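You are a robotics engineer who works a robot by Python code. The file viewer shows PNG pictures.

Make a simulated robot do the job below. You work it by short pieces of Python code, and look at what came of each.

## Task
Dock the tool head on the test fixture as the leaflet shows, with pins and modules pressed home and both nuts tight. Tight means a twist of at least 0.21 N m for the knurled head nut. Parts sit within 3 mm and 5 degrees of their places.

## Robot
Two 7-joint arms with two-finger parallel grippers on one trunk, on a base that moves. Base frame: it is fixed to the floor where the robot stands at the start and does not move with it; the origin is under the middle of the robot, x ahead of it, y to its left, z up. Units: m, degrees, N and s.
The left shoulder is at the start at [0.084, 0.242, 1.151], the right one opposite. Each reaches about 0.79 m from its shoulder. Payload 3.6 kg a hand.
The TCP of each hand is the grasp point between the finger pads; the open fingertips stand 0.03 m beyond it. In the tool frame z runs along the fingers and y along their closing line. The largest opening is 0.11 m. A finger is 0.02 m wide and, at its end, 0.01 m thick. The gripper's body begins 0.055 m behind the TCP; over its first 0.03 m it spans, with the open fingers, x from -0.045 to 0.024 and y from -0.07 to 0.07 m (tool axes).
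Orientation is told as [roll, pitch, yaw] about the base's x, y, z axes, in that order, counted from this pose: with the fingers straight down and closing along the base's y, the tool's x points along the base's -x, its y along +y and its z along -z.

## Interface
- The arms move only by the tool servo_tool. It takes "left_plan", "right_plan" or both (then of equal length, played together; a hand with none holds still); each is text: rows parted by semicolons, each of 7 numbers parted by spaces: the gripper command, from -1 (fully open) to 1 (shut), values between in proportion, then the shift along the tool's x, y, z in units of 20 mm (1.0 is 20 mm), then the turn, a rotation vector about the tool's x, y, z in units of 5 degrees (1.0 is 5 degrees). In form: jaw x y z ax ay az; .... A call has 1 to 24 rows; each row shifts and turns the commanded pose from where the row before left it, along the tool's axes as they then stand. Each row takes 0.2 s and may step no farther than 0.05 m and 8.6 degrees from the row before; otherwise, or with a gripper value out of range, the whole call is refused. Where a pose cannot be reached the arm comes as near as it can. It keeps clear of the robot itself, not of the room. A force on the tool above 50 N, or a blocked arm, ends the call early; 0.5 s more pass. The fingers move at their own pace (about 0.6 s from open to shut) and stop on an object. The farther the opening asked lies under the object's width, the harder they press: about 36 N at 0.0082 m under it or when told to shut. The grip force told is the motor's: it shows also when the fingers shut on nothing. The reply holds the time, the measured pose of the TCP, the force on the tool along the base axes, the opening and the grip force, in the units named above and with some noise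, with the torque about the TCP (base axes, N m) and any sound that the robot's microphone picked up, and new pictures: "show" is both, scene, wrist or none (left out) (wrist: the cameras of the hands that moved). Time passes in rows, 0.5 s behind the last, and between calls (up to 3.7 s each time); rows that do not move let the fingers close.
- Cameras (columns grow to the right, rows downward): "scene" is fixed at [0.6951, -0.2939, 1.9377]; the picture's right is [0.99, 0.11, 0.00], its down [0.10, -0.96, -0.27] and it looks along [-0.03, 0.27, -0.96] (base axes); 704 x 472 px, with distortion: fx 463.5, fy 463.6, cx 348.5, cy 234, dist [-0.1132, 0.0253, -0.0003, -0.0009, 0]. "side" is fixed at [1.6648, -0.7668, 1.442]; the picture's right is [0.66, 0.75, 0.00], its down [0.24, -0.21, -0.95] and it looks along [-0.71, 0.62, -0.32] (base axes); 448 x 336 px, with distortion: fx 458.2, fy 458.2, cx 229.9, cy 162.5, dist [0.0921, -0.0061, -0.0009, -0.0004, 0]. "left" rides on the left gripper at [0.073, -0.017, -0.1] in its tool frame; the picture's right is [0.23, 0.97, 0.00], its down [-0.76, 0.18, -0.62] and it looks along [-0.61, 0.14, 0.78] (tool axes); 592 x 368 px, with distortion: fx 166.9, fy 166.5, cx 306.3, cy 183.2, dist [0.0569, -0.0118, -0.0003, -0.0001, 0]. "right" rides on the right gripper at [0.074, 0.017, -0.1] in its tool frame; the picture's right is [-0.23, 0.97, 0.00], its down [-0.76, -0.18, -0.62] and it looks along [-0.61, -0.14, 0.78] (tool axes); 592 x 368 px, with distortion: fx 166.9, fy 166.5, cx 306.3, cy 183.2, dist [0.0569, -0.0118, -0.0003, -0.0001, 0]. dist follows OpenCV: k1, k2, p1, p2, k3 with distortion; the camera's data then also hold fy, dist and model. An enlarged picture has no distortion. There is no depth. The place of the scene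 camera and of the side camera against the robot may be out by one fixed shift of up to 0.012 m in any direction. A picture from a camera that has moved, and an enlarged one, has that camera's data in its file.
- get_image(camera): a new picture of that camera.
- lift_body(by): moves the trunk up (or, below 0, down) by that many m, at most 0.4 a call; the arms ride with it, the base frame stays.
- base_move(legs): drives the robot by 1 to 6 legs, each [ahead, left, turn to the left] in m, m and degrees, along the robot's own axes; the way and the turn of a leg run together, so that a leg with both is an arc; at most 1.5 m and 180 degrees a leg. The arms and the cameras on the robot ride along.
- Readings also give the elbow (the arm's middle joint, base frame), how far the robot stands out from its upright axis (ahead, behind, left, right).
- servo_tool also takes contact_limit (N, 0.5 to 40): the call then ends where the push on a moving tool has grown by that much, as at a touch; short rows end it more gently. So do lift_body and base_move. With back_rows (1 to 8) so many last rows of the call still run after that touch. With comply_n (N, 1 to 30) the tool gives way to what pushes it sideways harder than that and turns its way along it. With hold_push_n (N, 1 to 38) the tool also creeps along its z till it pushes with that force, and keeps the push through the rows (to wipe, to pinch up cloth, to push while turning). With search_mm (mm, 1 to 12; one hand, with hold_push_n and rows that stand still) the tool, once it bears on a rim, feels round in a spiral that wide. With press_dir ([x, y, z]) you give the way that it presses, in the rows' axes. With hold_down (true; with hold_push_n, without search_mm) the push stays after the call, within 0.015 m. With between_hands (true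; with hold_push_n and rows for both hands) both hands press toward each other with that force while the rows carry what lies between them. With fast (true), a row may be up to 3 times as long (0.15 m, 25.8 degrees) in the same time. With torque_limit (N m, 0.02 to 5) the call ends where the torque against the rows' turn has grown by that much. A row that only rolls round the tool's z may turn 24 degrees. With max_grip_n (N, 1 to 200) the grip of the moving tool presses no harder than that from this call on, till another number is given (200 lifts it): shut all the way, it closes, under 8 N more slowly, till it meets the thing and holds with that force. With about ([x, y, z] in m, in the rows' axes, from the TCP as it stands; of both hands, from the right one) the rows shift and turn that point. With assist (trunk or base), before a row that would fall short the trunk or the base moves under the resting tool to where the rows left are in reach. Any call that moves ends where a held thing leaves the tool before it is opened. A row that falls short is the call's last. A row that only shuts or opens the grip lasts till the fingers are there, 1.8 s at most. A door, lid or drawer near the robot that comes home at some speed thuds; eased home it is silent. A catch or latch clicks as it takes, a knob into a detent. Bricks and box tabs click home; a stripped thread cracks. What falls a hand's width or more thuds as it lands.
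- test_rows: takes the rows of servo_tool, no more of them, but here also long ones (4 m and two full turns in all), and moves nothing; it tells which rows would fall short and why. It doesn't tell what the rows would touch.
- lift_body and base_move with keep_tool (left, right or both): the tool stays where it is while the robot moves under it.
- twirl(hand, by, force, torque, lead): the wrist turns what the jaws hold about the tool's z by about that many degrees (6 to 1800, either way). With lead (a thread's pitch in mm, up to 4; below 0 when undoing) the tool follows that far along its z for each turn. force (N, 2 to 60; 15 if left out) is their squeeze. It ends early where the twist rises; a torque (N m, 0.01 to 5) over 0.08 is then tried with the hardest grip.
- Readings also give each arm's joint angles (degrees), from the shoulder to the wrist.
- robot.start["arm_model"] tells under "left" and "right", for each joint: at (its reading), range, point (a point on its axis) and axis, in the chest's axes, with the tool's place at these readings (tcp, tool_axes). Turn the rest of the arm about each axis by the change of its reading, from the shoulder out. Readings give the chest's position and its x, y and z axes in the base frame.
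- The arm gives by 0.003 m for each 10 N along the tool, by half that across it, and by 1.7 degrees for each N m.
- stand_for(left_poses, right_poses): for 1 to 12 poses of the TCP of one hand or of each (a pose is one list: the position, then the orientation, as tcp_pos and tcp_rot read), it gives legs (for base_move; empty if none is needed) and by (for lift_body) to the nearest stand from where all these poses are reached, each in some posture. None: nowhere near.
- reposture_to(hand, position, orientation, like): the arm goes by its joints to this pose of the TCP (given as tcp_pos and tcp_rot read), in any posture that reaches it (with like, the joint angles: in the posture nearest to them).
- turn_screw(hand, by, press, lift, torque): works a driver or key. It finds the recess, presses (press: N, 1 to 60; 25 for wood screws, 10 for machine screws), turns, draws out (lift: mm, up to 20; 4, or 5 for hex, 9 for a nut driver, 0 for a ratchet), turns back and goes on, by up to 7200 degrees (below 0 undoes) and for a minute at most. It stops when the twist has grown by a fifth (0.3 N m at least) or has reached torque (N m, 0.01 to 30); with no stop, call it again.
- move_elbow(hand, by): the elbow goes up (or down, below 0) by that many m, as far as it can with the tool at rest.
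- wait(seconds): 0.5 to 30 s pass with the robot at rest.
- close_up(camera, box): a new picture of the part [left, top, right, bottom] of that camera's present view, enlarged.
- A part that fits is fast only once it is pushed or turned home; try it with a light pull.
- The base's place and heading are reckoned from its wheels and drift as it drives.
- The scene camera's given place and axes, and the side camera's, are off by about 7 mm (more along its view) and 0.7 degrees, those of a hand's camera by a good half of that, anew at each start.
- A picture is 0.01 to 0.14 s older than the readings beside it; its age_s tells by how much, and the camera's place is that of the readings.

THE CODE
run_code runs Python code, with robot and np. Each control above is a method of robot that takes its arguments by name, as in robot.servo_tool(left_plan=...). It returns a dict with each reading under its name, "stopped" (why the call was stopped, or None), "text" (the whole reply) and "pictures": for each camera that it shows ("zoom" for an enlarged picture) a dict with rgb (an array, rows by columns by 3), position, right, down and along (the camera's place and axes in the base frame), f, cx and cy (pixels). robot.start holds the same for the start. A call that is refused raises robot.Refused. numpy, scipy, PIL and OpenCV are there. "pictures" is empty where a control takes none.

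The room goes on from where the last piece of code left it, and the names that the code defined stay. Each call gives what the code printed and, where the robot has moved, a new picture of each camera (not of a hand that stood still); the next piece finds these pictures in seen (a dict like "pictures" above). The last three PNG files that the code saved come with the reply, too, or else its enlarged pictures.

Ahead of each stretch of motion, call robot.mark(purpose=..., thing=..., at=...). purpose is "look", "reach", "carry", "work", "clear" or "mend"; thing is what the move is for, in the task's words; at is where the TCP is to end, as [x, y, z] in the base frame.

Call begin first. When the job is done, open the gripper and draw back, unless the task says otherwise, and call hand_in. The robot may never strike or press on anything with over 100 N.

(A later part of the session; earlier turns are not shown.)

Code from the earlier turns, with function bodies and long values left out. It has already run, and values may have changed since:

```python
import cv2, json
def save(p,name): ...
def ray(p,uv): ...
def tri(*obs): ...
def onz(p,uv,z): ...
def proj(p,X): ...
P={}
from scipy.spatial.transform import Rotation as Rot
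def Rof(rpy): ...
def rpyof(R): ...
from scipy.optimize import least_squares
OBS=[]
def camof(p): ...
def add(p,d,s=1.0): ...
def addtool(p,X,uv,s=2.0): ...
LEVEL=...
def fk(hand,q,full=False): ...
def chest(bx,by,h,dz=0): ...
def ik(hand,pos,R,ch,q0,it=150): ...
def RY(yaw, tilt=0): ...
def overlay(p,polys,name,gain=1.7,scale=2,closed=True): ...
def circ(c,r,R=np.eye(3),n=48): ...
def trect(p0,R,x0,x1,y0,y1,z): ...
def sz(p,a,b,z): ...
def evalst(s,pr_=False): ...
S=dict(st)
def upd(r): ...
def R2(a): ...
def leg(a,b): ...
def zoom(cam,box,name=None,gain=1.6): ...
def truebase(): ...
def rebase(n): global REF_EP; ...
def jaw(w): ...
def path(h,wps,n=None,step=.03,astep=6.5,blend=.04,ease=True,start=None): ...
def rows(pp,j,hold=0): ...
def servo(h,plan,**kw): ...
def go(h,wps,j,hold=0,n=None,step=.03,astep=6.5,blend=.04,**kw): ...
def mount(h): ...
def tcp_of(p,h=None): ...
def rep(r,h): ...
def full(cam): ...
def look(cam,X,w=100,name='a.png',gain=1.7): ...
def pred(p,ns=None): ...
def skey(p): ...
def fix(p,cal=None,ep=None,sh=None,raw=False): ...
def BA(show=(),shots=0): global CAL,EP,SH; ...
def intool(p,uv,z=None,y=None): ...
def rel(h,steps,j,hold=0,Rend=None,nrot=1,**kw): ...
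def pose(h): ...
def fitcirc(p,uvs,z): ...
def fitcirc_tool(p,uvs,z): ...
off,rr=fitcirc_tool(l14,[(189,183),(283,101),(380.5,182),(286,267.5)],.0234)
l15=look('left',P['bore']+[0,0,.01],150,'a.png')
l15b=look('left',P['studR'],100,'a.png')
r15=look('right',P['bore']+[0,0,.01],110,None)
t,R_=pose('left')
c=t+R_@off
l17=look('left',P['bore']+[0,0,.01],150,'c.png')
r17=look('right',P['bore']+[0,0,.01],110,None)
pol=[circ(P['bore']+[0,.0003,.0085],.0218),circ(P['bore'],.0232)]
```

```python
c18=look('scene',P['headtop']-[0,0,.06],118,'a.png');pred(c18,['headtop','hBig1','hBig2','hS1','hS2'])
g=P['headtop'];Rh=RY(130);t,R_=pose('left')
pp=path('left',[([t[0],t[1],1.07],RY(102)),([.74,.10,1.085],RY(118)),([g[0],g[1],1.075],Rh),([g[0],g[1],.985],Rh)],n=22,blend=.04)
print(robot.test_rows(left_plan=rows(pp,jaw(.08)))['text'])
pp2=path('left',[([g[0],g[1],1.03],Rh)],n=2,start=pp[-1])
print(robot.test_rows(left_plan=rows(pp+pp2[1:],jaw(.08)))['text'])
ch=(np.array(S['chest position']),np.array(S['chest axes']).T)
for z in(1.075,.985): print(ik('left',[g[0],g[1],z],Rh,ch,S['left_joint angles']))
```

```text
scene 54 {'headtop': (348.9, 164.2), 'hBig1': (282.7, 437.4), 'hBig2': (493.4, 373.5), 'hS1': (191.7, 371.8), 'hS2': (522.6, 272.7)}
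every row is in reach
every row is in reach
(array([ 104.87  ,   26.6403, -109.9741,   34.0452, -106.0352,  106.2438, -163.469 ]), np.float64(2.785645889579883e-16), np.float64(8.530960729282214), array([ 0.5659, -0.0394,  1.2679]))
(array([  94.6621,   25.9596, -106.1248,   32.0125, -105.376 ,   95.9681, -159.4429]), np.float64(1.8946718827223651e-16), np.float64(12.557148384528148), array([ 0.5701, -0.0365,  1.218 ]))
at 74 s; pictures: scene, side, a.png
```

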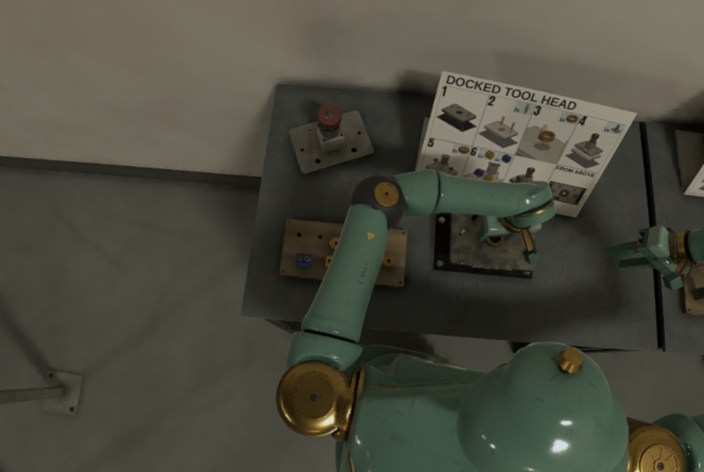

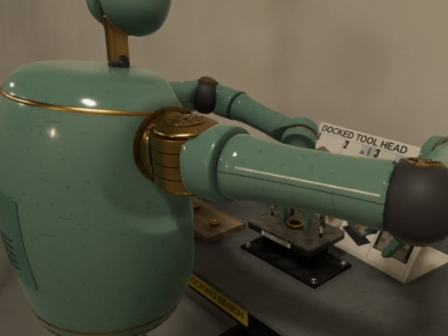

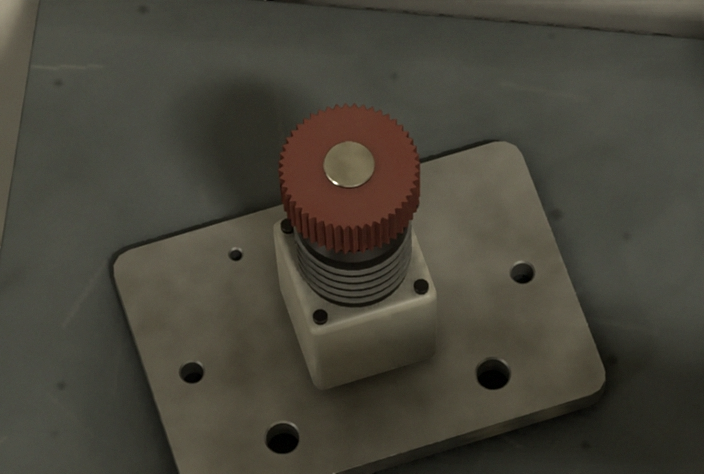

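```python
robot.mark(purpose="reach",thing="tool head",at=[g[0],g[1],.985])
pp=path('left',[([t[0],t[1],1.06],RY(102)),([.74,.12,1.08],RY(118)),([g[0],g[1],1.075],Rh),([g[0],g[1],1.04],Rh)],n=20,blend=.035)
r=servo('left',rows(pp,[jaw(.054)]*4+[jaw(w) for w in np.linspace(.06,.08,4)]+[jaw(.08)]*12),max_grip_n=200)
l19=look('left',g,130,'a.png');pred(l19)
l19b=look('left',(P['hBig1']+P['hBig2'])/2,170,'b.png');pred(l19b)
r19=look('right',P['bore']+[0,0,.01],110,'c.png')
```

```text
t 78.7 stop: None | left tcp [0.5896 0.2493 1.0421] [ -0.11  -0.27 129.89] read [0.5904, 0.2498, 1.0411] F [-0.8, -0.3, 0.6] T [0.03, 0.0, 0.05] open 0.0805 grip 0.1 q [101.6, 27.5, -108.5, 36.0, -105.9, 101.8, -160.2] {"left joints allow a turn about the tool's z of": [10.0, -340.0]}
left 55 {'headtop': (295.2, 183.6), 'hS1': (475.4, 108.6), 'hscr1': (400.8, 38.6), 'hB1': (151.5, 83.3), 'hY1': (336.2, 172.2), 'hY2': (288.2, 148.5), 'hscr4': (328.8, 162.1)}
left 56 {'hBig1': (388.8, 238.0), 'hBig2': (191.8, 118.4), 'hS1': (386.5, 347.2), 'hS2': (93.2, 187.9), 'hscr1': (329.0, 293.1), 'hscr2': (222.6, 233.5), 'hB1': (136.4, 327.7)}
at 79 s; pictures: scene, left, side, a.png, b.png, c.png
```

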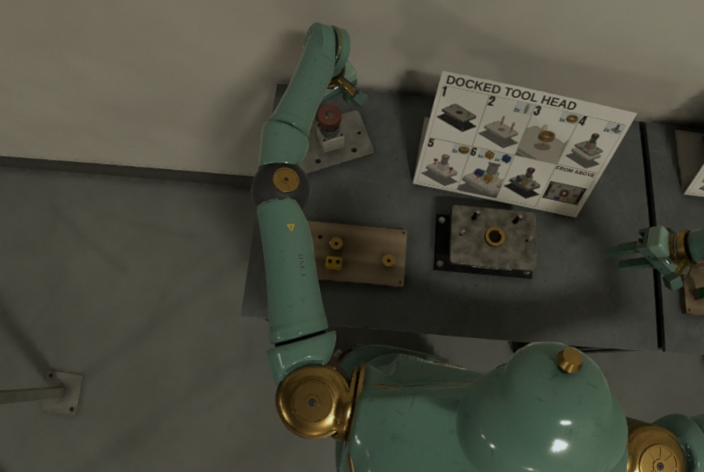

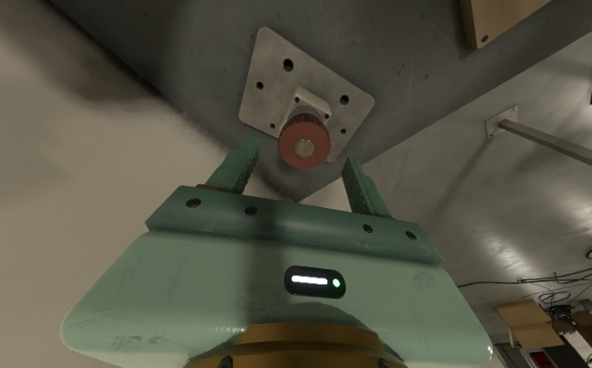

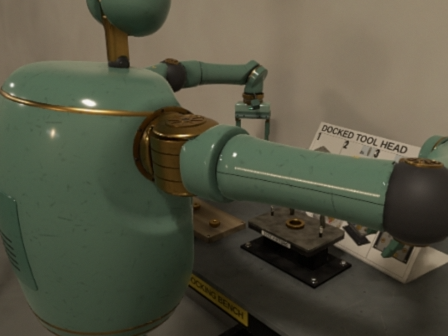

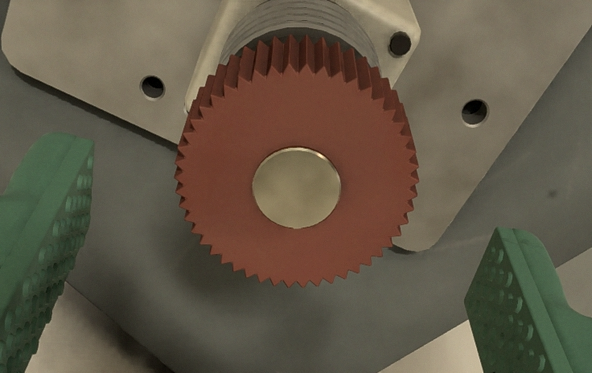

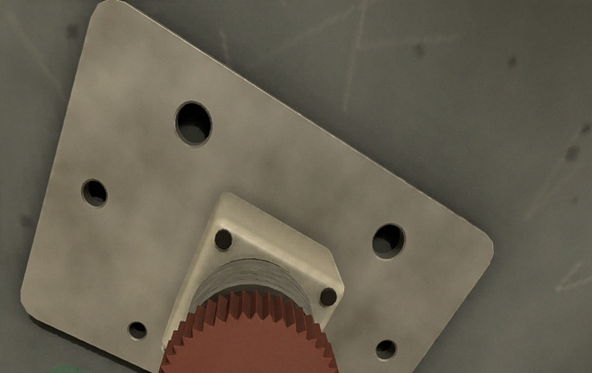

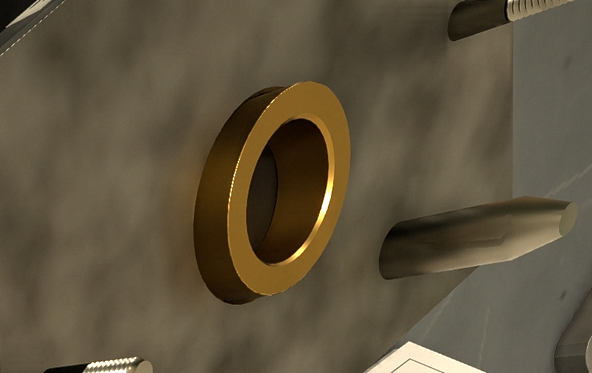

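```python
add(l19,{'headtop':(296.5,188.5),'hS1':(474.5,112),'hB1':(152.5,87.5),'hscr1':(400,44.5)})
add(l19b,{'hBig1':(388.5,241),'hBig2':(193.5,123),'hS2':(94,193),'hscr2':(223.5,239.5)})
BA(['headtop','hS1','hS2','hBig1','hBig2','hB1'],1)
g=P['headtop']
r=go('left',[([g[0],g[1],1.02],Rh),([g[0],g[1],.987],Rh)],jaw(.08),step=.013)
r=servo('left','1 0 0 0 0 0 0; 1 0 0 0 0 0 0')
l20=look('left',(P['hBig1']+P['hS2'])/2,220,'a.png');pred(l20)
```

```text
left [ 2.49  3.06 -7.66] [0.17 0.08 0.04] sd [0.31 0.34 0.61]
right [-0.03 -1.49  6.25] [ 0.1   0.1  -0.42] sd [0.38 0.41 0.6 ]
 shot left [0.65   0.2034 1.1418] [ 0.69 -0.33  0.13] [-0.03 -0.04 -0.  ]
headtop [0.5892 0.2493 0.9927] [0.6 0.7 0.9]
hS1 [0.5208 0.2161 0.8593] [0.7 0.7 0.9]
hS2 [0.6577 0.2824 0.8593] [0.6 0.7 0.9]
hBig1 [0.5644 0.1905 0.8593] [0.6 0.6 0.9]
hBig2 [0.6509 0.2323 0.8593] [0.6 0.7 0.9]
hB1 [0.6032 0.3096 0.8593] [0.7 0.8 0.9]
rms 0.4 tool [-0.2 -0.8  0.5  0.4  0.  -0.7 -0.   1.3  0.2  0.4  0.   1.2  0.1 -0.4 -0.4  0.9  1.1  0.1 -0.4 -0.8 -0.5 -0.9]
t 80.3 stop: None | left tcp [0.5878 0.2492 0.9849] [ -0.03  -0.28 129.88] read [0.5881, 0.2497, 0.9872] F [0.0, 0.1, -0.9] T [0.03, 0.0, 0.0] open 0.0805 grip 0.0 q [95.1, 26.4, -106.9, 33.1, -104.8, 95.4, -158.8] {"left joints allow a turn about the tool's z of": [10.0, -330.0]}
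t 81.0 stop: None | left tcp [0.5896 0.2501 0.9868] [ -0.04  -0.2  130.21] read [0.5878, 0.25, 0.9855] F [0.0, 2.6, 1.6] T [-0.05, 0.04, -0.03] open 0.0555 grip 36.0 q [95.2, 26.3, -106.9, 32.8, -104.8, 95.5, -158.7] {'left_mean force': [0.19, 1.42, 1.09], 'right_mean force': [0.03, 0.09, 0.29], "left joints allow a turn about the tool's z of": [10.0, -330.0]}
left 58 {'hBig1': (428.0, 203.1), 'hBig2': (245.5, 92.9), 'hS1': (422.7, 298.8), 'hS2': (153.3, 157.1), 'hscr1': (375.3, 262.7), 'hscr2': (273.6, 208.0), 'hB1': (195.9, 281.1), 'hY1': (325.1, 340.2), 'hY2': (291.9, 324.6), 'hscr4': (321.3, 346.3)}
at 81 s; pictures: scene, left, side, a.png
```

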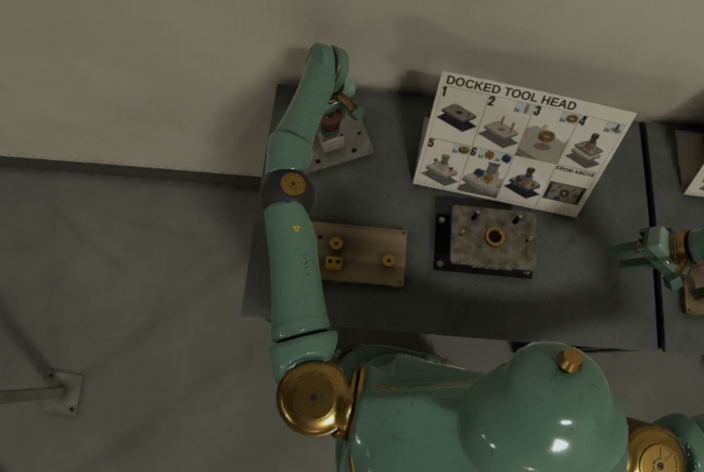

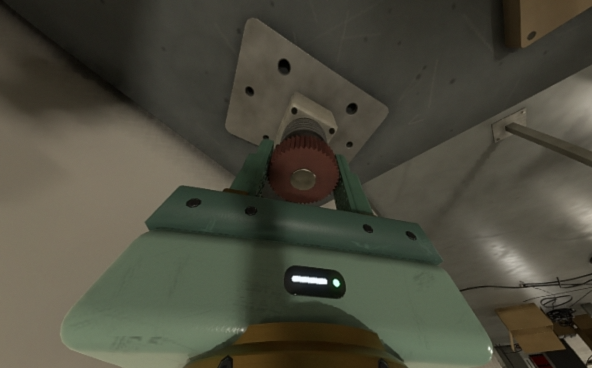

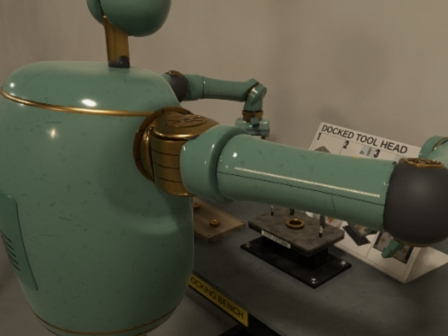

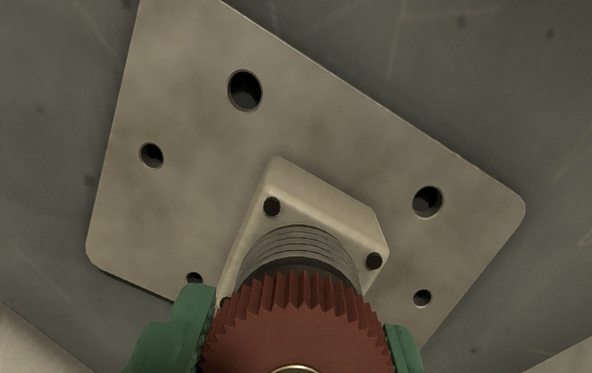

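```python
robot.mark(purpose="carry",thing="tool head",at=[.993,.026,1.073])
r=rel('left',[[0,0,4],[0,0,8],[0,-1,12],[0,-3,14]],1)
l21=zoom('left',[178,32,398,169],'a.png');
l21b=zoom('left',[250,140,350,202],'b.png');
s21=look('side',P['headtop']-[0,0,.1],90,'c.png')
```

```text
t 83.0 stop: None | left tcp [0.5882 0.2447 1.023 ] [ -0.09   0.16 130.14] read [0.5877, 0.2448, 1.0233] F [-0.1, -0.2, -14.4] T [0.03, 0.01, 0.02] open 0.0555 grip 36.1 q [100.2, 29.5, -108.1, 39.7, -105.7, 99.3, -157.1] {"left joints allow a turn about the tool's z of": [10.0, -330.0]}
at 83 s; pictures: scene, left, side, a.png, b.png, c.png
```

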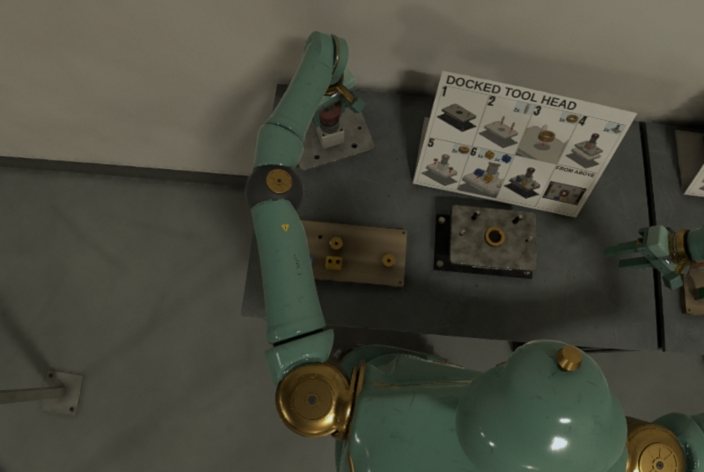

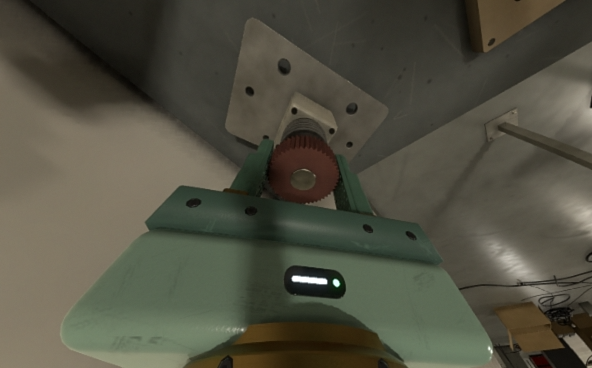

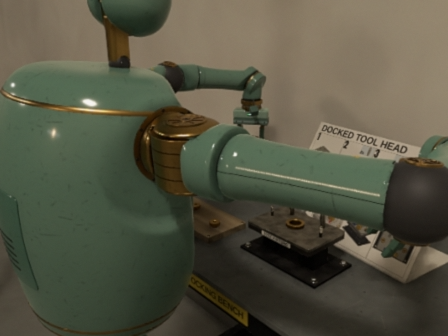

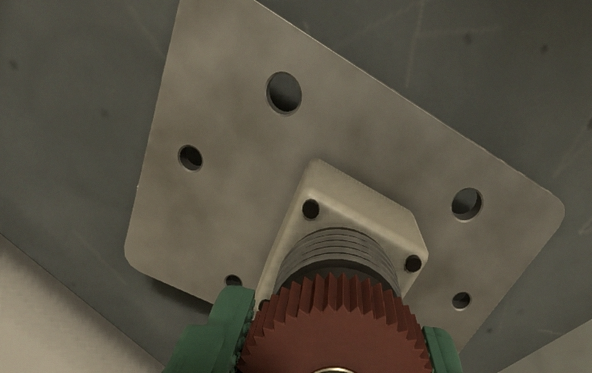

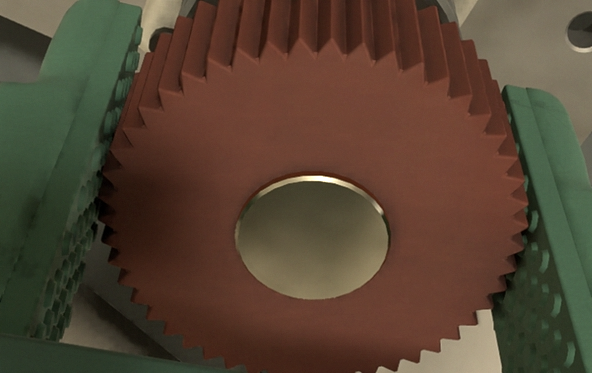

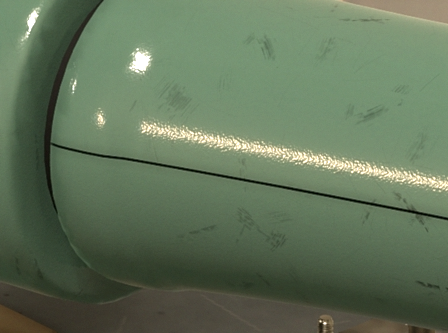

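```python
hc=(P['hS1']+P['hS2'])/2;d=P['hS1']-P['hS2'];hyaw=np.degrees(np.arctan2(d[1],d[0]));Rz=lambda a:Rot.from_euler('z',a,degrees=True).as_matrix()
HM={k:Rz(-hyaw)@(P[k]-hc) for k in P if k[0]=='h' and not k.startswith('hole')}
fc=(P['studL']+P['studR'])/2;fc[2]=P['bore'][2];d=P['studR']-P['studL'];fyaw=np.degrees(np.arctan2(d[1],d[0]))
print(hyaw,fyaw,fc,{k:(v*1000).round(1) for k,v in HM.items()},[(Rz(-fyaw)@(P[k]-fc)*1000).round(1) for k in('holeL','holeR','studR','bore')])
def objpose(model,obs,c0,R0_):
    def res(x):
        R_=cv2.Rodrigues(x[3:].copy())[0]@R0_
        return np.concatenate([proj(fix(p),c0+x[:3]+R_@model[k])-uv for p,d in obs for k,uv in d.items()])
    s=least_squares(res,np.zeros(6),x_scale=1e-3);print('fit res',s.fun.round(1));return c0+s.x[:3],cv2.Rodrigues(s.x[3:].copy())[0]@R0_
c,Rc=objpose(HM,[(l21,{'hBig2':(284,92.5),'hBig1':(466.5,204),'hS2':(190,157.5),'hS1':(461.5,300.5),'hscr2':(311,209),'hscr1':(413.5,263.5)}),(l21b,{'headtop':(312.5,235)})],hc+[0,0,.036],Rz(hyaw))
t,R_=pose('left');hin=R_.T@(c-t);hR=R_.T@Rc;print(hin,Rot.from_matrix(Rc).as_euler('xyz',degrees=True))
yd=130.14+(fyaw-Rot.from_matrix(Rc).as_euler('xyz',degrees=True)[2])%360;print(yd)
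tg=fc-RY(yd)@[hin[0],hin[1],0]
pp=path('left',[([.62,.16,1.10],RY(162)),([.76,.04,1.135],RY(213)),([*tg[:2],1.135],RY(yd))],n=24,blend=.06)
pl_=rows(pp,1);tx=robot.test_rows(left_plan=pl_)['text'];print(tx)
print(max(np.degrees(Rot.from_matrix(a[1].T@b[1]).magnitude()) for a,b in zip(pp[:-1],pp[1:])))
assert 'every' in tx
r=servo('left',pl_)
l22=zoom('left',[178,32,398,169],'a.png');pred(l22,['pinL','pinR','studL','studR'])
r22=look('right',P['pinR'],150,'b.png');pred(r22,['pinL','pinR','studL','studR'])
s22=look('side',fc+[0,0,.03],100,'c.png');pred(s22,['pinL','pinR','studL','studR'])
```

```text
-154.15021996904906 1.7887937998888637 [0.9928 0.0262 0.9341] {'headtop': array([  0. ,  -0. , 133.4]), 'hBig1': array([47.9, 42. , -0. ]), 'hBig2': array([-48.1,  42.1,   0. ]), 'hS1': array([76.,  0.,  0.]), 'hS2': array([-76.,  -0.,  -0.]), 'hscr1': array([22.2, 21.7, 60. ]), 'hscr2': array([-21.9,  21.9,  60.1]), 'hB1': array([-38.9, -48.2,   0. ]), 'hY1': array([ 41. , -48.1,   0. ]), 'hY2': array([ 18.9, -47.9,   0. ]), 'hscr4': array([ 21.9, -21.8,  59.4])} [array([-47.6,  41.8,  -0. ]), array([48.1, 41.6,  0.1]), array([75.9, -0. , 25.8]), array([ 0.6, -1.1,  0. ])]
fit res [-0.6  0.4  0.2  0.2  0.8 -0.2 -0.2 -0.  -0.1 -0.9 -0.3  0.   0.1  0.2]
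[0.0015 0.0002 0.1273] [   0.3697   -0.0032 -154.3086]
286.2373591938464
every row is in reach
6.816496964441662
t 89.0 stop: None | left tcp [0.9926 0.022  1.1339] [ -0.11   0.22 -73.88] read [0.9933, 0.0241, 1.1341] F [0.6, -0.5, -15.7] T [-0.06, 0.01, -0.01] open 0.0555 grip 35.8 q [102.7, -0.6, -81.3, 79.0, -128.6, 124.0, 58.0] {"left joints allow a turn about the tool's z of": [240.0, -130.0]}
left 62 {'pinL': (294.6, 84.9), 'pinR': (456.7, 184.8), 'studL': (216.5, 137.6), 'studR': (449.6, 265.5)}
right 63 {'pinL': (496.5, 9.3), 'pinR': (303.8, 186.7), 'studR': (184.8, 124.4)}
side 64 {'pinL': (208.5, 103.7), 'pinR': (343.6, 157.6), 'studL': (120.7, 128.6), 'studR': (334.9, 219.8)}
at 89 s; pictures: scene, left, side, a.png, b.png, c.png
```

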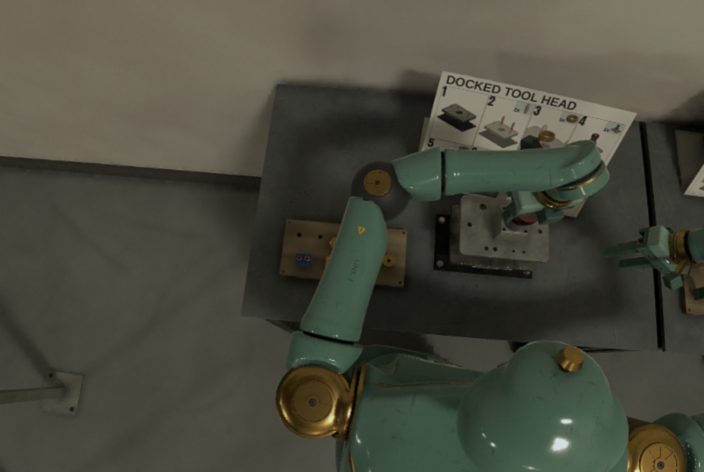

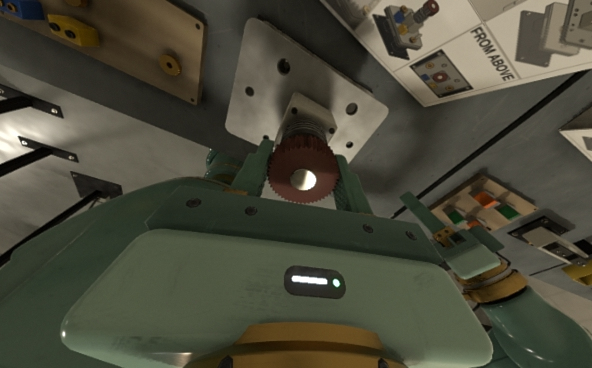

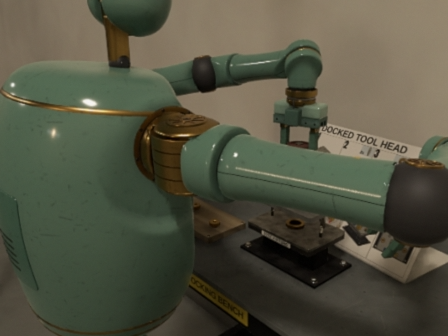

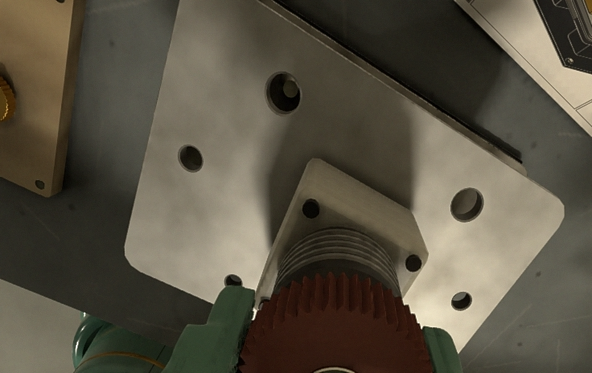

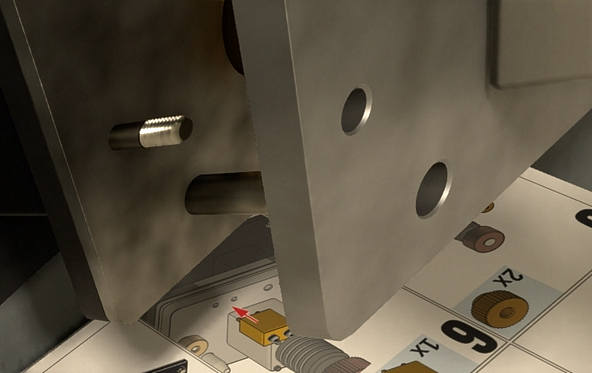

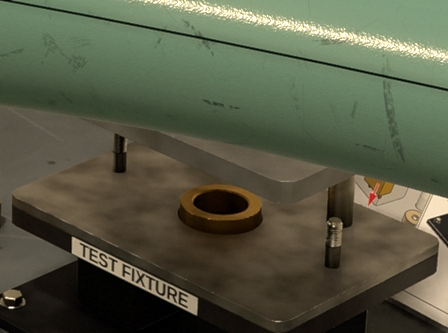

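```python
l22b=look('left',P['pinL'],100,'a.png',2.0);pred(l22b,['pinL'])
l22c=look('left',P['nut2'],150,'b.png');pred(l22c,['nut2','trayFR','trayBR'])
r22b=look('right',P['pinL']+[0,-.05,.04],190,'c.png');pred(r22b,['pinL','pinR','studL','studR'])
```

```text
left 65 {'pinL': (296.4, 180.4)}
left 66 {'nut2': (289.0, 184.6), 'trayFR': (374.0, 317.9), 'trayBR': (403.5, 33.6)}
right 67 {'pinL': (284.9, 171.2), 'pinR': (130.7, 313.0), 'studL': (295.4, 29.7), 'studR': (35.6, 263.2)}
at 89 s; pictures: a.png, b.png, c.png
```

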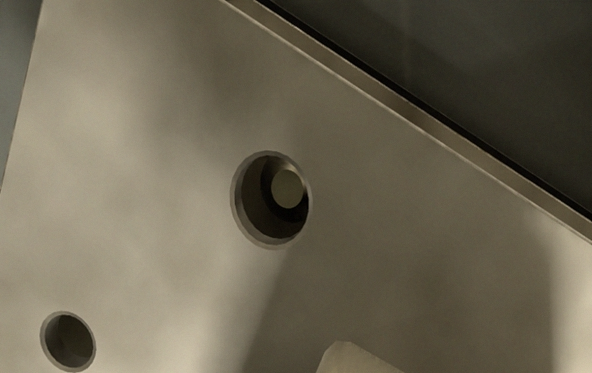

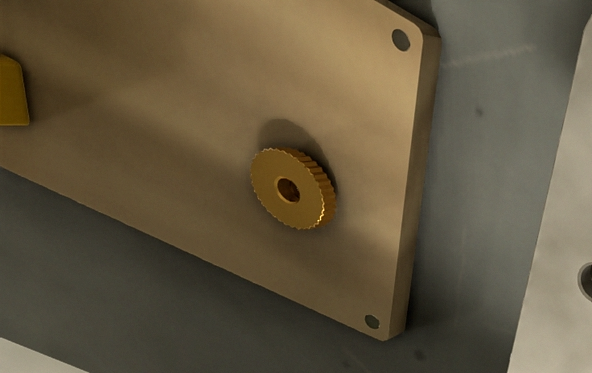

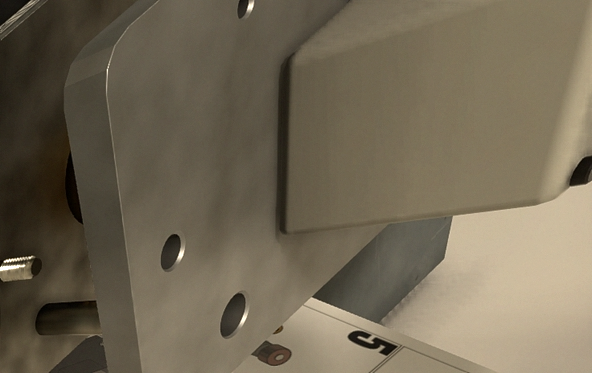

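```python
add(l22b,{'pinL':(287.5,189)});add(l22c,{'nut2':(288,189.5),'trayBR':(401,40),'trayFR':(372,321.5)});add(r22,{'studR':(186,128)});add(s22,{'studR':(335,221)},1.5)
LEVEL.append(['pinL','pinR'])
BA(['pinL','holeL','holeR','studR','studL'],2)
t,R_=pose('left')
c,Rc=objpose(HM,[(l22,{'hBig2':(283.5,92.5),'hBig1':(467,204.5),'hS2':(190,158.5),'hS1':(461.5,301),'hscr2':(311,209),'hscr1':(413.5,263)}),(l22b,{'hBig2':(271.5,200),'hS2':(68,341.5)}),(r22,{'hS1':(357,110),'hBig1':(434,190)})],t+R_@hin,R_@hR)
print(t,c,Rot.from_matrix(Rc).as_euler('xyz',degrees=True),R_.T@(c-t))
for a,b in(('hBig2','holeL'),('hBig1','holeR'),('hS2','studL'),('hS1','studR')): print(a,(P[b]-(c+Rc@(HM[a]-[0,0,.012])))*1000)
```

```text
left [ 2.6   3.16 -8.03] [0.2  0.08 0.05] sd [0.31 0.33 0.58]
right [-0.1  -1.48  5.94] [ 0.12  0.11 -0.45] sd [0.38 0.41 0.59]
 shot left [0.956  0.0875 1.2342] [0.42 1.2  0.14] [ 0.07 -0.02  0.  ]
 shot right [ 1.2629 -0.0726  1.1351] [-0.17 -0.66 -0.16] [-0.04 -0.    0.05]
pinL [0.9435 0.0658 0.9723] [0.5 0.5 0.7]
holeL [0.9439 0.0661 0.9344] [0.4 0.4 0.6]
holeR [1.0395 0.0689 0.9345] [0.4 0.4 0.6]
studR [1.0686 0.0282 0.9602] [0.4 0.4 0.6]
studL [0.9169 0.0234 0.9601] [0.4 0.4 0.6]
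rms 0.4 tool [ 0.  -0.7  0.7  0.4 -0.1 -0.4 -0.2  1.6  0.3  0.6  0.1  1.3 -0.3 -0.4 -0.7  0.9  0.9  0.3 -0.7 -0.6 -0.8 -0.8]
fit res [-0.3  0.8  0.6 -1.   0.9  0.1  1.3 -0.9  0.4 -0.7  0.8  0.2 -0.2 -1.1  1.   0.5 -0.7 -0.9  1.  -2.3]
[0.993  0.0233 1.134 ] [0.9928 0.0259 1.0076] [0.4208 0.0039 2.055 ] [0.0019 0.0006 0.1264]
hBig2 [  0.6333  -0.2572 -61.469 ]
hBig1 [  0.3996  -0.7839 -61.3396]
hS2 [  0.0911   0.2013 -35.4616]
hS1 [ -0.1601  -0.5231 -35.3433]
at 89 s; pictures: none, as the robot has not moved
```

```python
t,R_=pose('left');Re=Rz(fyaw)@Rc.T@R_
r=rel('left',[[.2,.25,-5],[.2,.25,-6],[0,0,-6],[0,0,-5],[0,0,-4],[0,0,-4]],1,Rend=Re,nrot=3,contact_limit=8)
l23=look('left',P['pinL'],100,'a.png',2.0);pred(l23,['pinL'])
r23=look('right',P['pinR'],150,'b.png');pred(r23,['pinL','pinR','studL','studR'])
l23c=look('left',P['nut2'],150,'c.png');pred(l23c,['nut2','trayFR','trayBR'])
```

```text
t 90.7 stop: None | left tcp [0.9928 0.0239 1.1038] [ -0.2   -0.09 -73.79] read [0.9924, 0.0241, 1.1033] F [0.9, 0.3, -15.0] T [-0.01, -0.03, 0.02] open 0.0555 grip 35.7 q [99.2, -0.1, -82.5, 80.2, -129.8, 121.3, 59.8] {"left joints allow a turn about the tool's z of": [240.0, -130.0]}
left 68 {'pinL': (294.7, 181.4)}
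right 69 {'pinL': (498.2, 5.4), 'pinR': (302.9, 186.1), 'studR': (184.0, 122.0)}
left 70 {'nut2': (292.3, 186.0), 'trayFR': (390.8, 328.7), 'trayBR': (414.2, 20.7)}
at 91 s; pictures: scene, left, side, a.png, b.png, c.png
```

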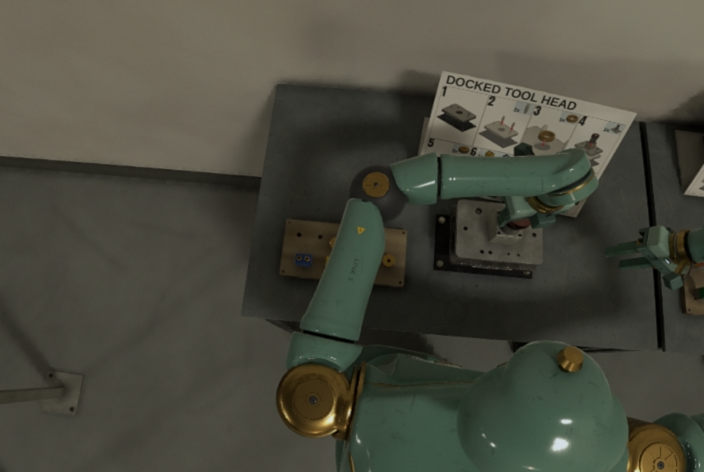

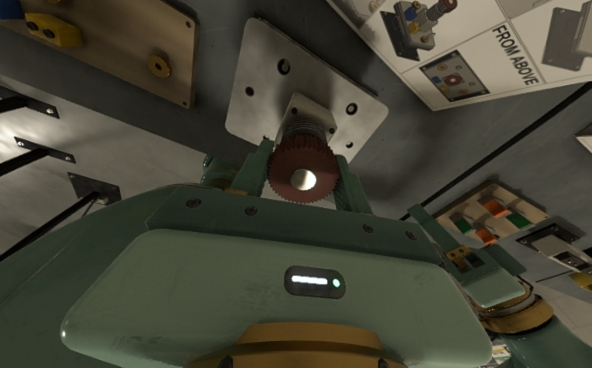

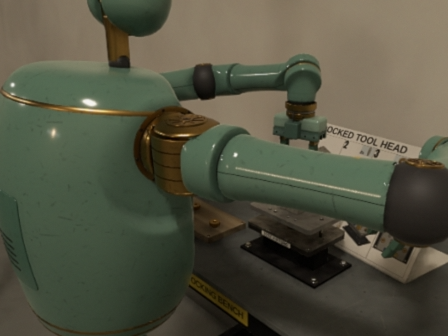

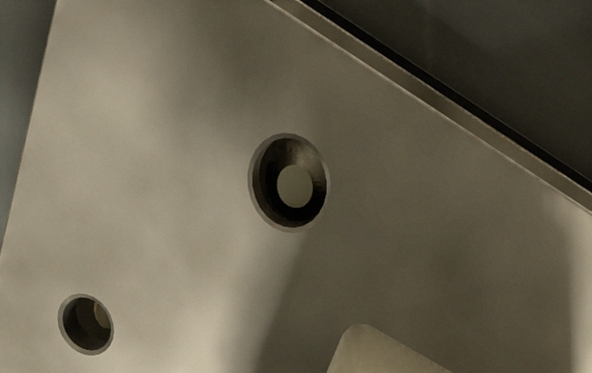

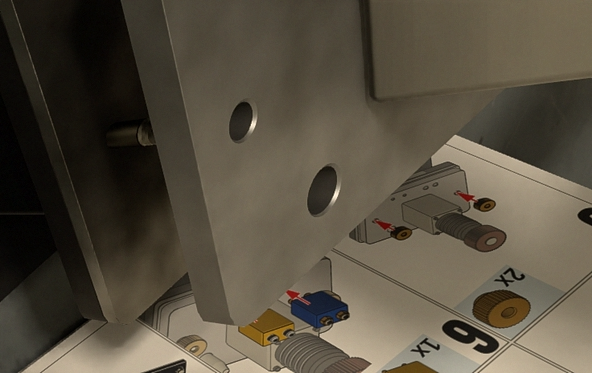

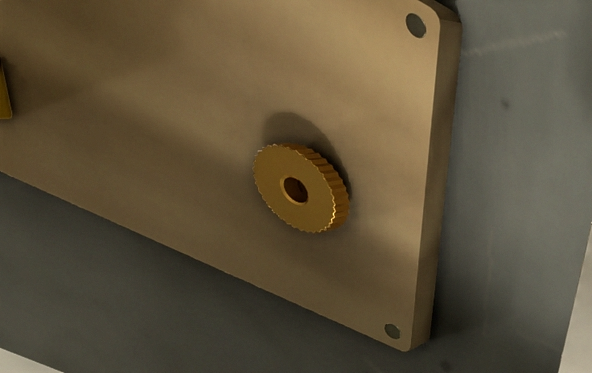

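```python
add(l23,{'pinL':(294.5,186.5)});add(l23c,{'nut2':(294.5,189.5),'trayBR':(416,25.5),'trayFR':(392,331.5)})
r=rel('left',[[0,0,-2.5]]*15,1,contact_limit=16)
l24=zoom('left',[178,32,398,169],'a.png');pred(l24,['pinL','pinR','studL','studR'])
r24=look('right',P['pinR'],150,'b.png');pred(r24,['pinL','pinR','studL','studR'])
s24=look('side',fc+[0,0,.01],110,'c.png')
```

```text
t 94.6 stop: stopped in row 15 (left hand): the force on the tool changed by as much as was asked; the commanded pose now lies on the row's line, as far along as the tool got | left tcp [0.9944 0.0241 1.072 ] [ -0.09   0.11 -73.81] read [0.9936, 0.0231, 1.0709] F [-0.7, -1.0, -12.3] T [0.07, -0.07, 0.07] open 0.0555 grip 36.5 q [95.6, 0.1, -84.0, 81.2, -131.4, 118.1, 62.0] {"left joints allow a turn about the tool's z of": [240.0, -130.0], 'stopped in row 15 (left hand)': "the force on the tool changed by as much as was asked; the commanded pose now lies on the row's line, as far along as the tool got"}
left 71 {'pinL': (272.5, 99.8), 'pinR': (477.5, 221.3), 'studL': (179.1, 163.7), 'studR': (464.9, 312.4)}
right 72 {'pinL': (496.8, 7.0), 'pinR': (301.6, 187.5), 'studR': (182.9, 123.5)}
at 95 s; pictures: scene, left, side, a.png, b.png, c.png
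```

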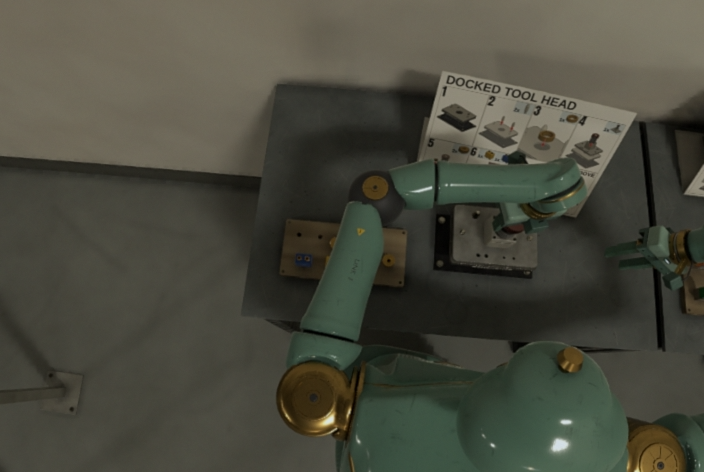

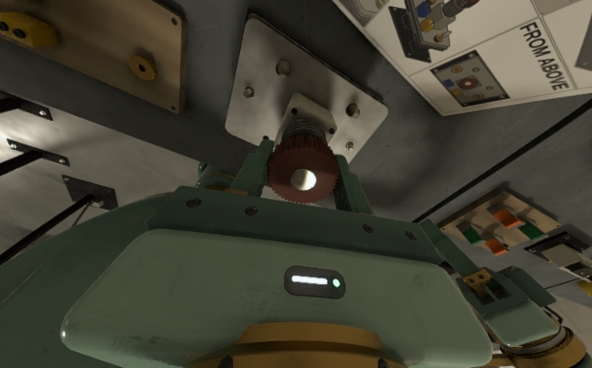

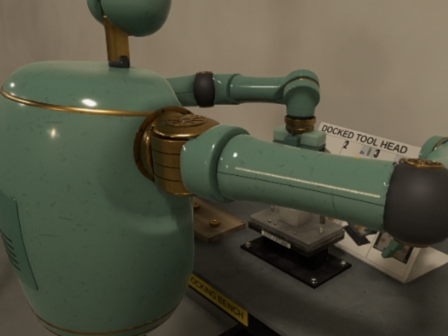

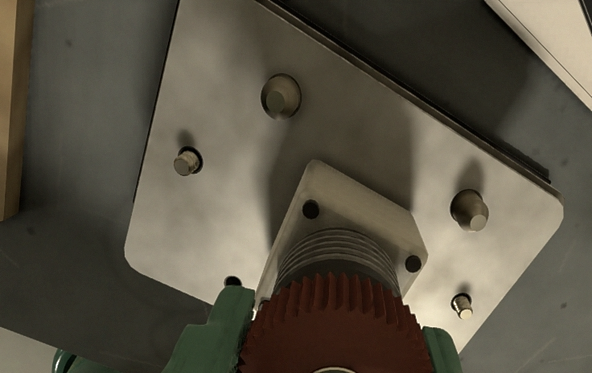

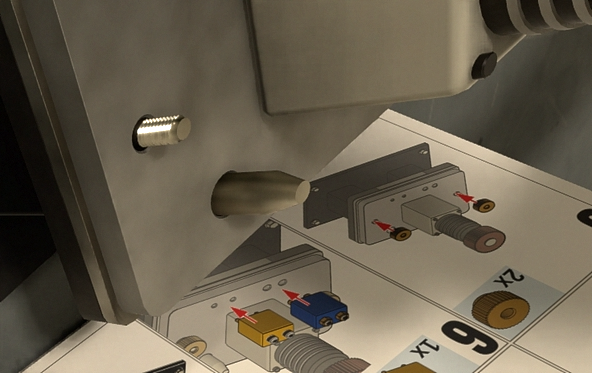

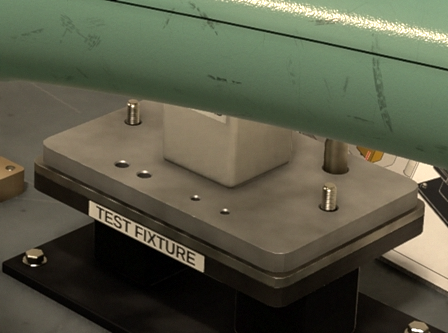

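```python
add(l24,{'pinL':(276,102.5),'pinR':(478.5,223),'studL':(181,165.5),'studR':(466,313)})
r=rel('left',[[0,0,-2],[0,0,-2]],1)
robot.mark(purpose="clear",thing="tool head",at=[.993,.025,1.13])
r=servo('left','%.3f 0 0 0 0 0 0'%jaw(.075))
t,R_=pose('left');g=P['nut2'];sL=P['studL']
def test(h,wps,j=0):
    pp=[pose(h)]+[(np.array(a,float),b) for a,b in wps];return robot.test_rows(**{h+'_plan':rows(pp,j)})['text']
for y1,y2 in((330,380),(330,390),(340,398),(340,407)):
    print(y1,y2,test('left',[([t[0],t[1],1.135],R_),([.82,-.02,1.12],RY(310)),([g[0],g[1],.96],RY(y1)),([g[0],g[1],.902],RY(y1)),([g[0],g[1],1.0],RY(y1+10)),([sL[0]-.004,sL[1],1.02],RY(y2)),([sL[0]-.004,sL[1],.995],RY(y2)),([sL[0]-.004,sL[1],.99],RY(317)),([sL[0]-.004,sL[1],.98],RY(y2))]))
```

```text
t 95.1 stop: None | left tcp [0.9944 0.0241 1.0719] [ -0.06   0.12 -73.79] read [0.9937, 0.0231, 1.0708] F [-3.0, 0.3, -1.6] T [-0.02, -0.01, 0.01] open 0.0555 grip 36.3 q [95.6, 0.0, -84.0, 81.0, -131.4, 118.0, 61.9] {"left joints allow a turn about the tool's z of": [240.0, -130.0]}
t 97.4 stop: None | left tcp [0.9943 0.0238 1.0729] [ -0.25  -0.05 -73.71] read [0.9932, 0.0241, 1.0715] F [-0.2, -0.3, -0.1] T [0.02, 0.01, -0.03] open 0.0745 grip 0.1 q [95.7, -0.1, -84.1, 80.8, -131.2, 118.1, 61.8] {'left_mean force': [-0.22, -0.23, -1.62], 'right_mean force': [-0.27, 0.0, 0.15], "left joints allow a turn about the tool's z of": [240.0, -130.0]}
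330 380 every row is in reach
330 390 every row is in reach
340 398 every row is in reach
340 407 every row is in reach
at 97 s; pictures: scene, left, side
```

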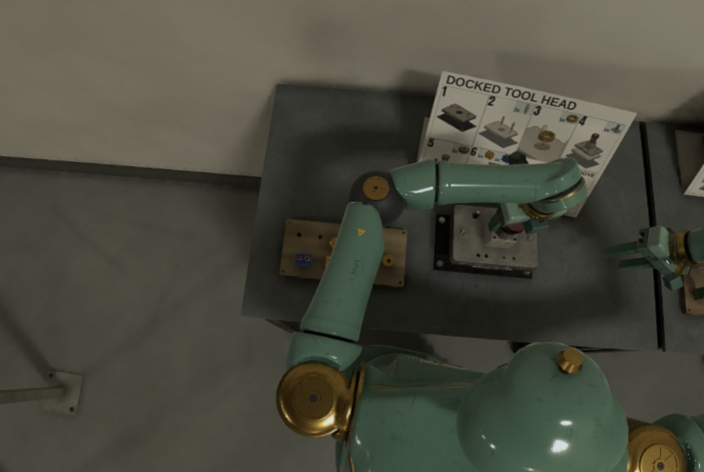

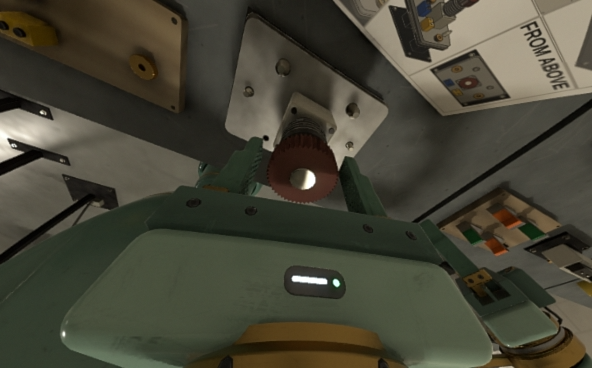

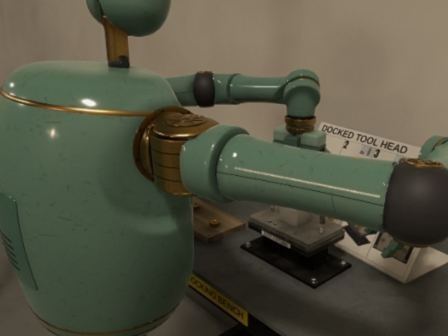

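```python
ch=(np.array(S['chest position']),np.array(S['chest axes']).T);print(S['left_elbow'],S['left_joint angles'])
def ikfix(hand,pos,R,ch,q0,j3):
    c,CR=ch;pt=CR.T@(np.array(pos)-c);Rt=CR.T@R;q=np.array(q0,float);q[2]=j3
    for k in range(80):
        T,RT,pts,axs=fk(hand,q,True);e=np.r_[pt-T,0.3*Rot.from_matrix(Rt@RT.T).as_rotvec()]
        J=np.vstack([np.cross(axs,T-pts).T,0.3*axs.T]);J[:,2]=0;dq=J.T@np.linalg.solve(J@J.T+1e-5*np.eye(6),e);dq*=min(1,.25/max(1e-9,np.abs(dq).max()));q+=np.degrees(dq)
    return q.round(),round(np.linalg.norm(e),4),(c+CR@pts[3]).round(3)
for j3 in(-105,-95,-85,-75,-65):
    print(ikfix('left',[sL[0]-.004,sL[1],.99],RY(362),ch,S['left_joint angles'],j3),ikfix('left',[g[0],g[1],.902],RY(330),ch,S['left_joint angles'],j3))
```

```text
[0.7097, -0.0281, 1.2339] [95.7, -0.1, -84.1, 80.8, -131.2, 118.1, 61.8]
(array([ 101.,   13., -105.,   96., -114.,   90.,  151.]), np.float64(0.0), array([ 0.636, -0.026,  1.25 ])) (array([  84.,   42., -105.,  122., -137.,   90.,  122.]), np.float64(0.0), array([ 0.49 , -0.08 ,  1.173]))
(array([  92.,   15.,  -95.,   96., -126.,  102.,  146.]), np.float64(0.0), array([ 0.629, -0.027,  1.21 ])) (array([  75.,   43.,  -95.,  122., -143.,   99.,  115.]), np.float64(0.0), array([ 0.484, -0.093,  1.143]))
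(array([  84.,   15.,  -85.,   96., -139.,  114.,  139.]), np.float64(0.0), array([ 0.629, -0.032,  1.171])) (array([  67.,   43.,  -85.,  122., -150.,  107.,  109.]), np.float64(0.0), array([ 0.483, -0.107,  1.114]))
(array([  76.,   14.,  -75.,   96., -154.,  127.,  129.]), np.float64(0.0), array([ 0.635, -0.042,  1.133])) (array([  58.,   42.,  -75.,  122., -158.,  116.,  101.]), np.float64(0.0), array([ 0.486, -0.122,  1.084]))
(array([  68.,   11.,  -65.,   96., -173.,  142.,  115.]), np.float64(0.0), array([ 0.648, -0.057,  1.096])) (array([  49.,   40.,  -65.,  122., -168.,  126.,   91.]), np.float64(0.0), array([ 0.494, -0.139,  1.055]))
at 97 s; pictures: none, as the robot has not moved
```

```python
BA(['nut2','studL','studR'])
g=P['nut2'];Rn=RY(330);NOFF=np.array([-.004,0,0]);tg=g-Rn@NOFF
t,R_=pose('left')
robot.mark(purpose="reach",thing="first nut",at=[tg[0],tg[1],.902])
pp=path('left',[([t[0],t[1],1.15],R_),([.86,.0,1.14],RY(305)),([tg[0],tg[1],1.02],Rn),([tg[0],tg[1],.922],Rn)],n=20,blend=.03)
pl_=rows(pp,[jaw(.075)]*6+[jaw(w) for w in np.linspace(.07,.044,4)]+[jaw(.044)]*10);tx=robot.test_rows(left_plan=pl_)['text'];print(tx);assert 'every' in tx
r=servo('left',pl_)
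l25=look('left',g,110,'a.png');pred(l25,['nut2','trayFR','trayBR'])
l25b=look('left',P['nut1'],150,'b.png');pred(l25b,['nut1','trayFR','trayBR','yel2','yel1'])
c25=look('scene',fc+[0,0,.012],118,'c.png');pred(c25,['studL','studR','pinL','pinR'])
```

```text
left [ 2.67  3.27 -8.22] [0.24 0.06 0.06] sd [0.3  0.32 0.52]
right [-0.12 -1.44  5.83] [ 0.13  0.11 -0.46] sd [0.38 0.4  0.56]
nut2 [ 0.7654 -0.0448  0.8812] [0.3 0.3 0.6]
studL [0.9169 0.0233 0.9602] [0.3 0.3 0.5]
studR [1.0687 0.0281 0.9603] [0.3 0.3 0.5]
rms 0.4 tool [ 0.2 -0.7  0.8  0.4 -0.2 -0.4 -0.2  1.6  0.4  0.7  0.2  1.4 -0.4 -0.3 -0.8  0.9  1.   0.4 -0.7 -0.6 -0.8 -0.8]
every row is in reach
t 101.8 stop: None | left tcp [ 0.7616 -0.0422  0.9177] [ -0.12  -0.17 -30.29] read [0.7613, -0.0423, 0.9184] F [0.6, 0.0, 0.6] T [0.0, -0.02, -0.02] open 0.0442 grip 0.3 q [67.1, 44.2, -82.3, 123.4, -149.8, 110.1, 106.5] {"left joints allow a turn about the tool's z of": [310.0, -80.0]}
left 74 {'nut2': (296.4, 186.3), 'trayFR': (149.1, 329.7)}
left 75 {}
scene 76 {'studL': (155.6, 209.6), 'studR': (556.5, 247.3), 'pinL': (241.2, 102.8), 'pinR': (494.4, 126.6)}
at 102 s; pictures: scene, left, side, a.png, b.png, c.png
```

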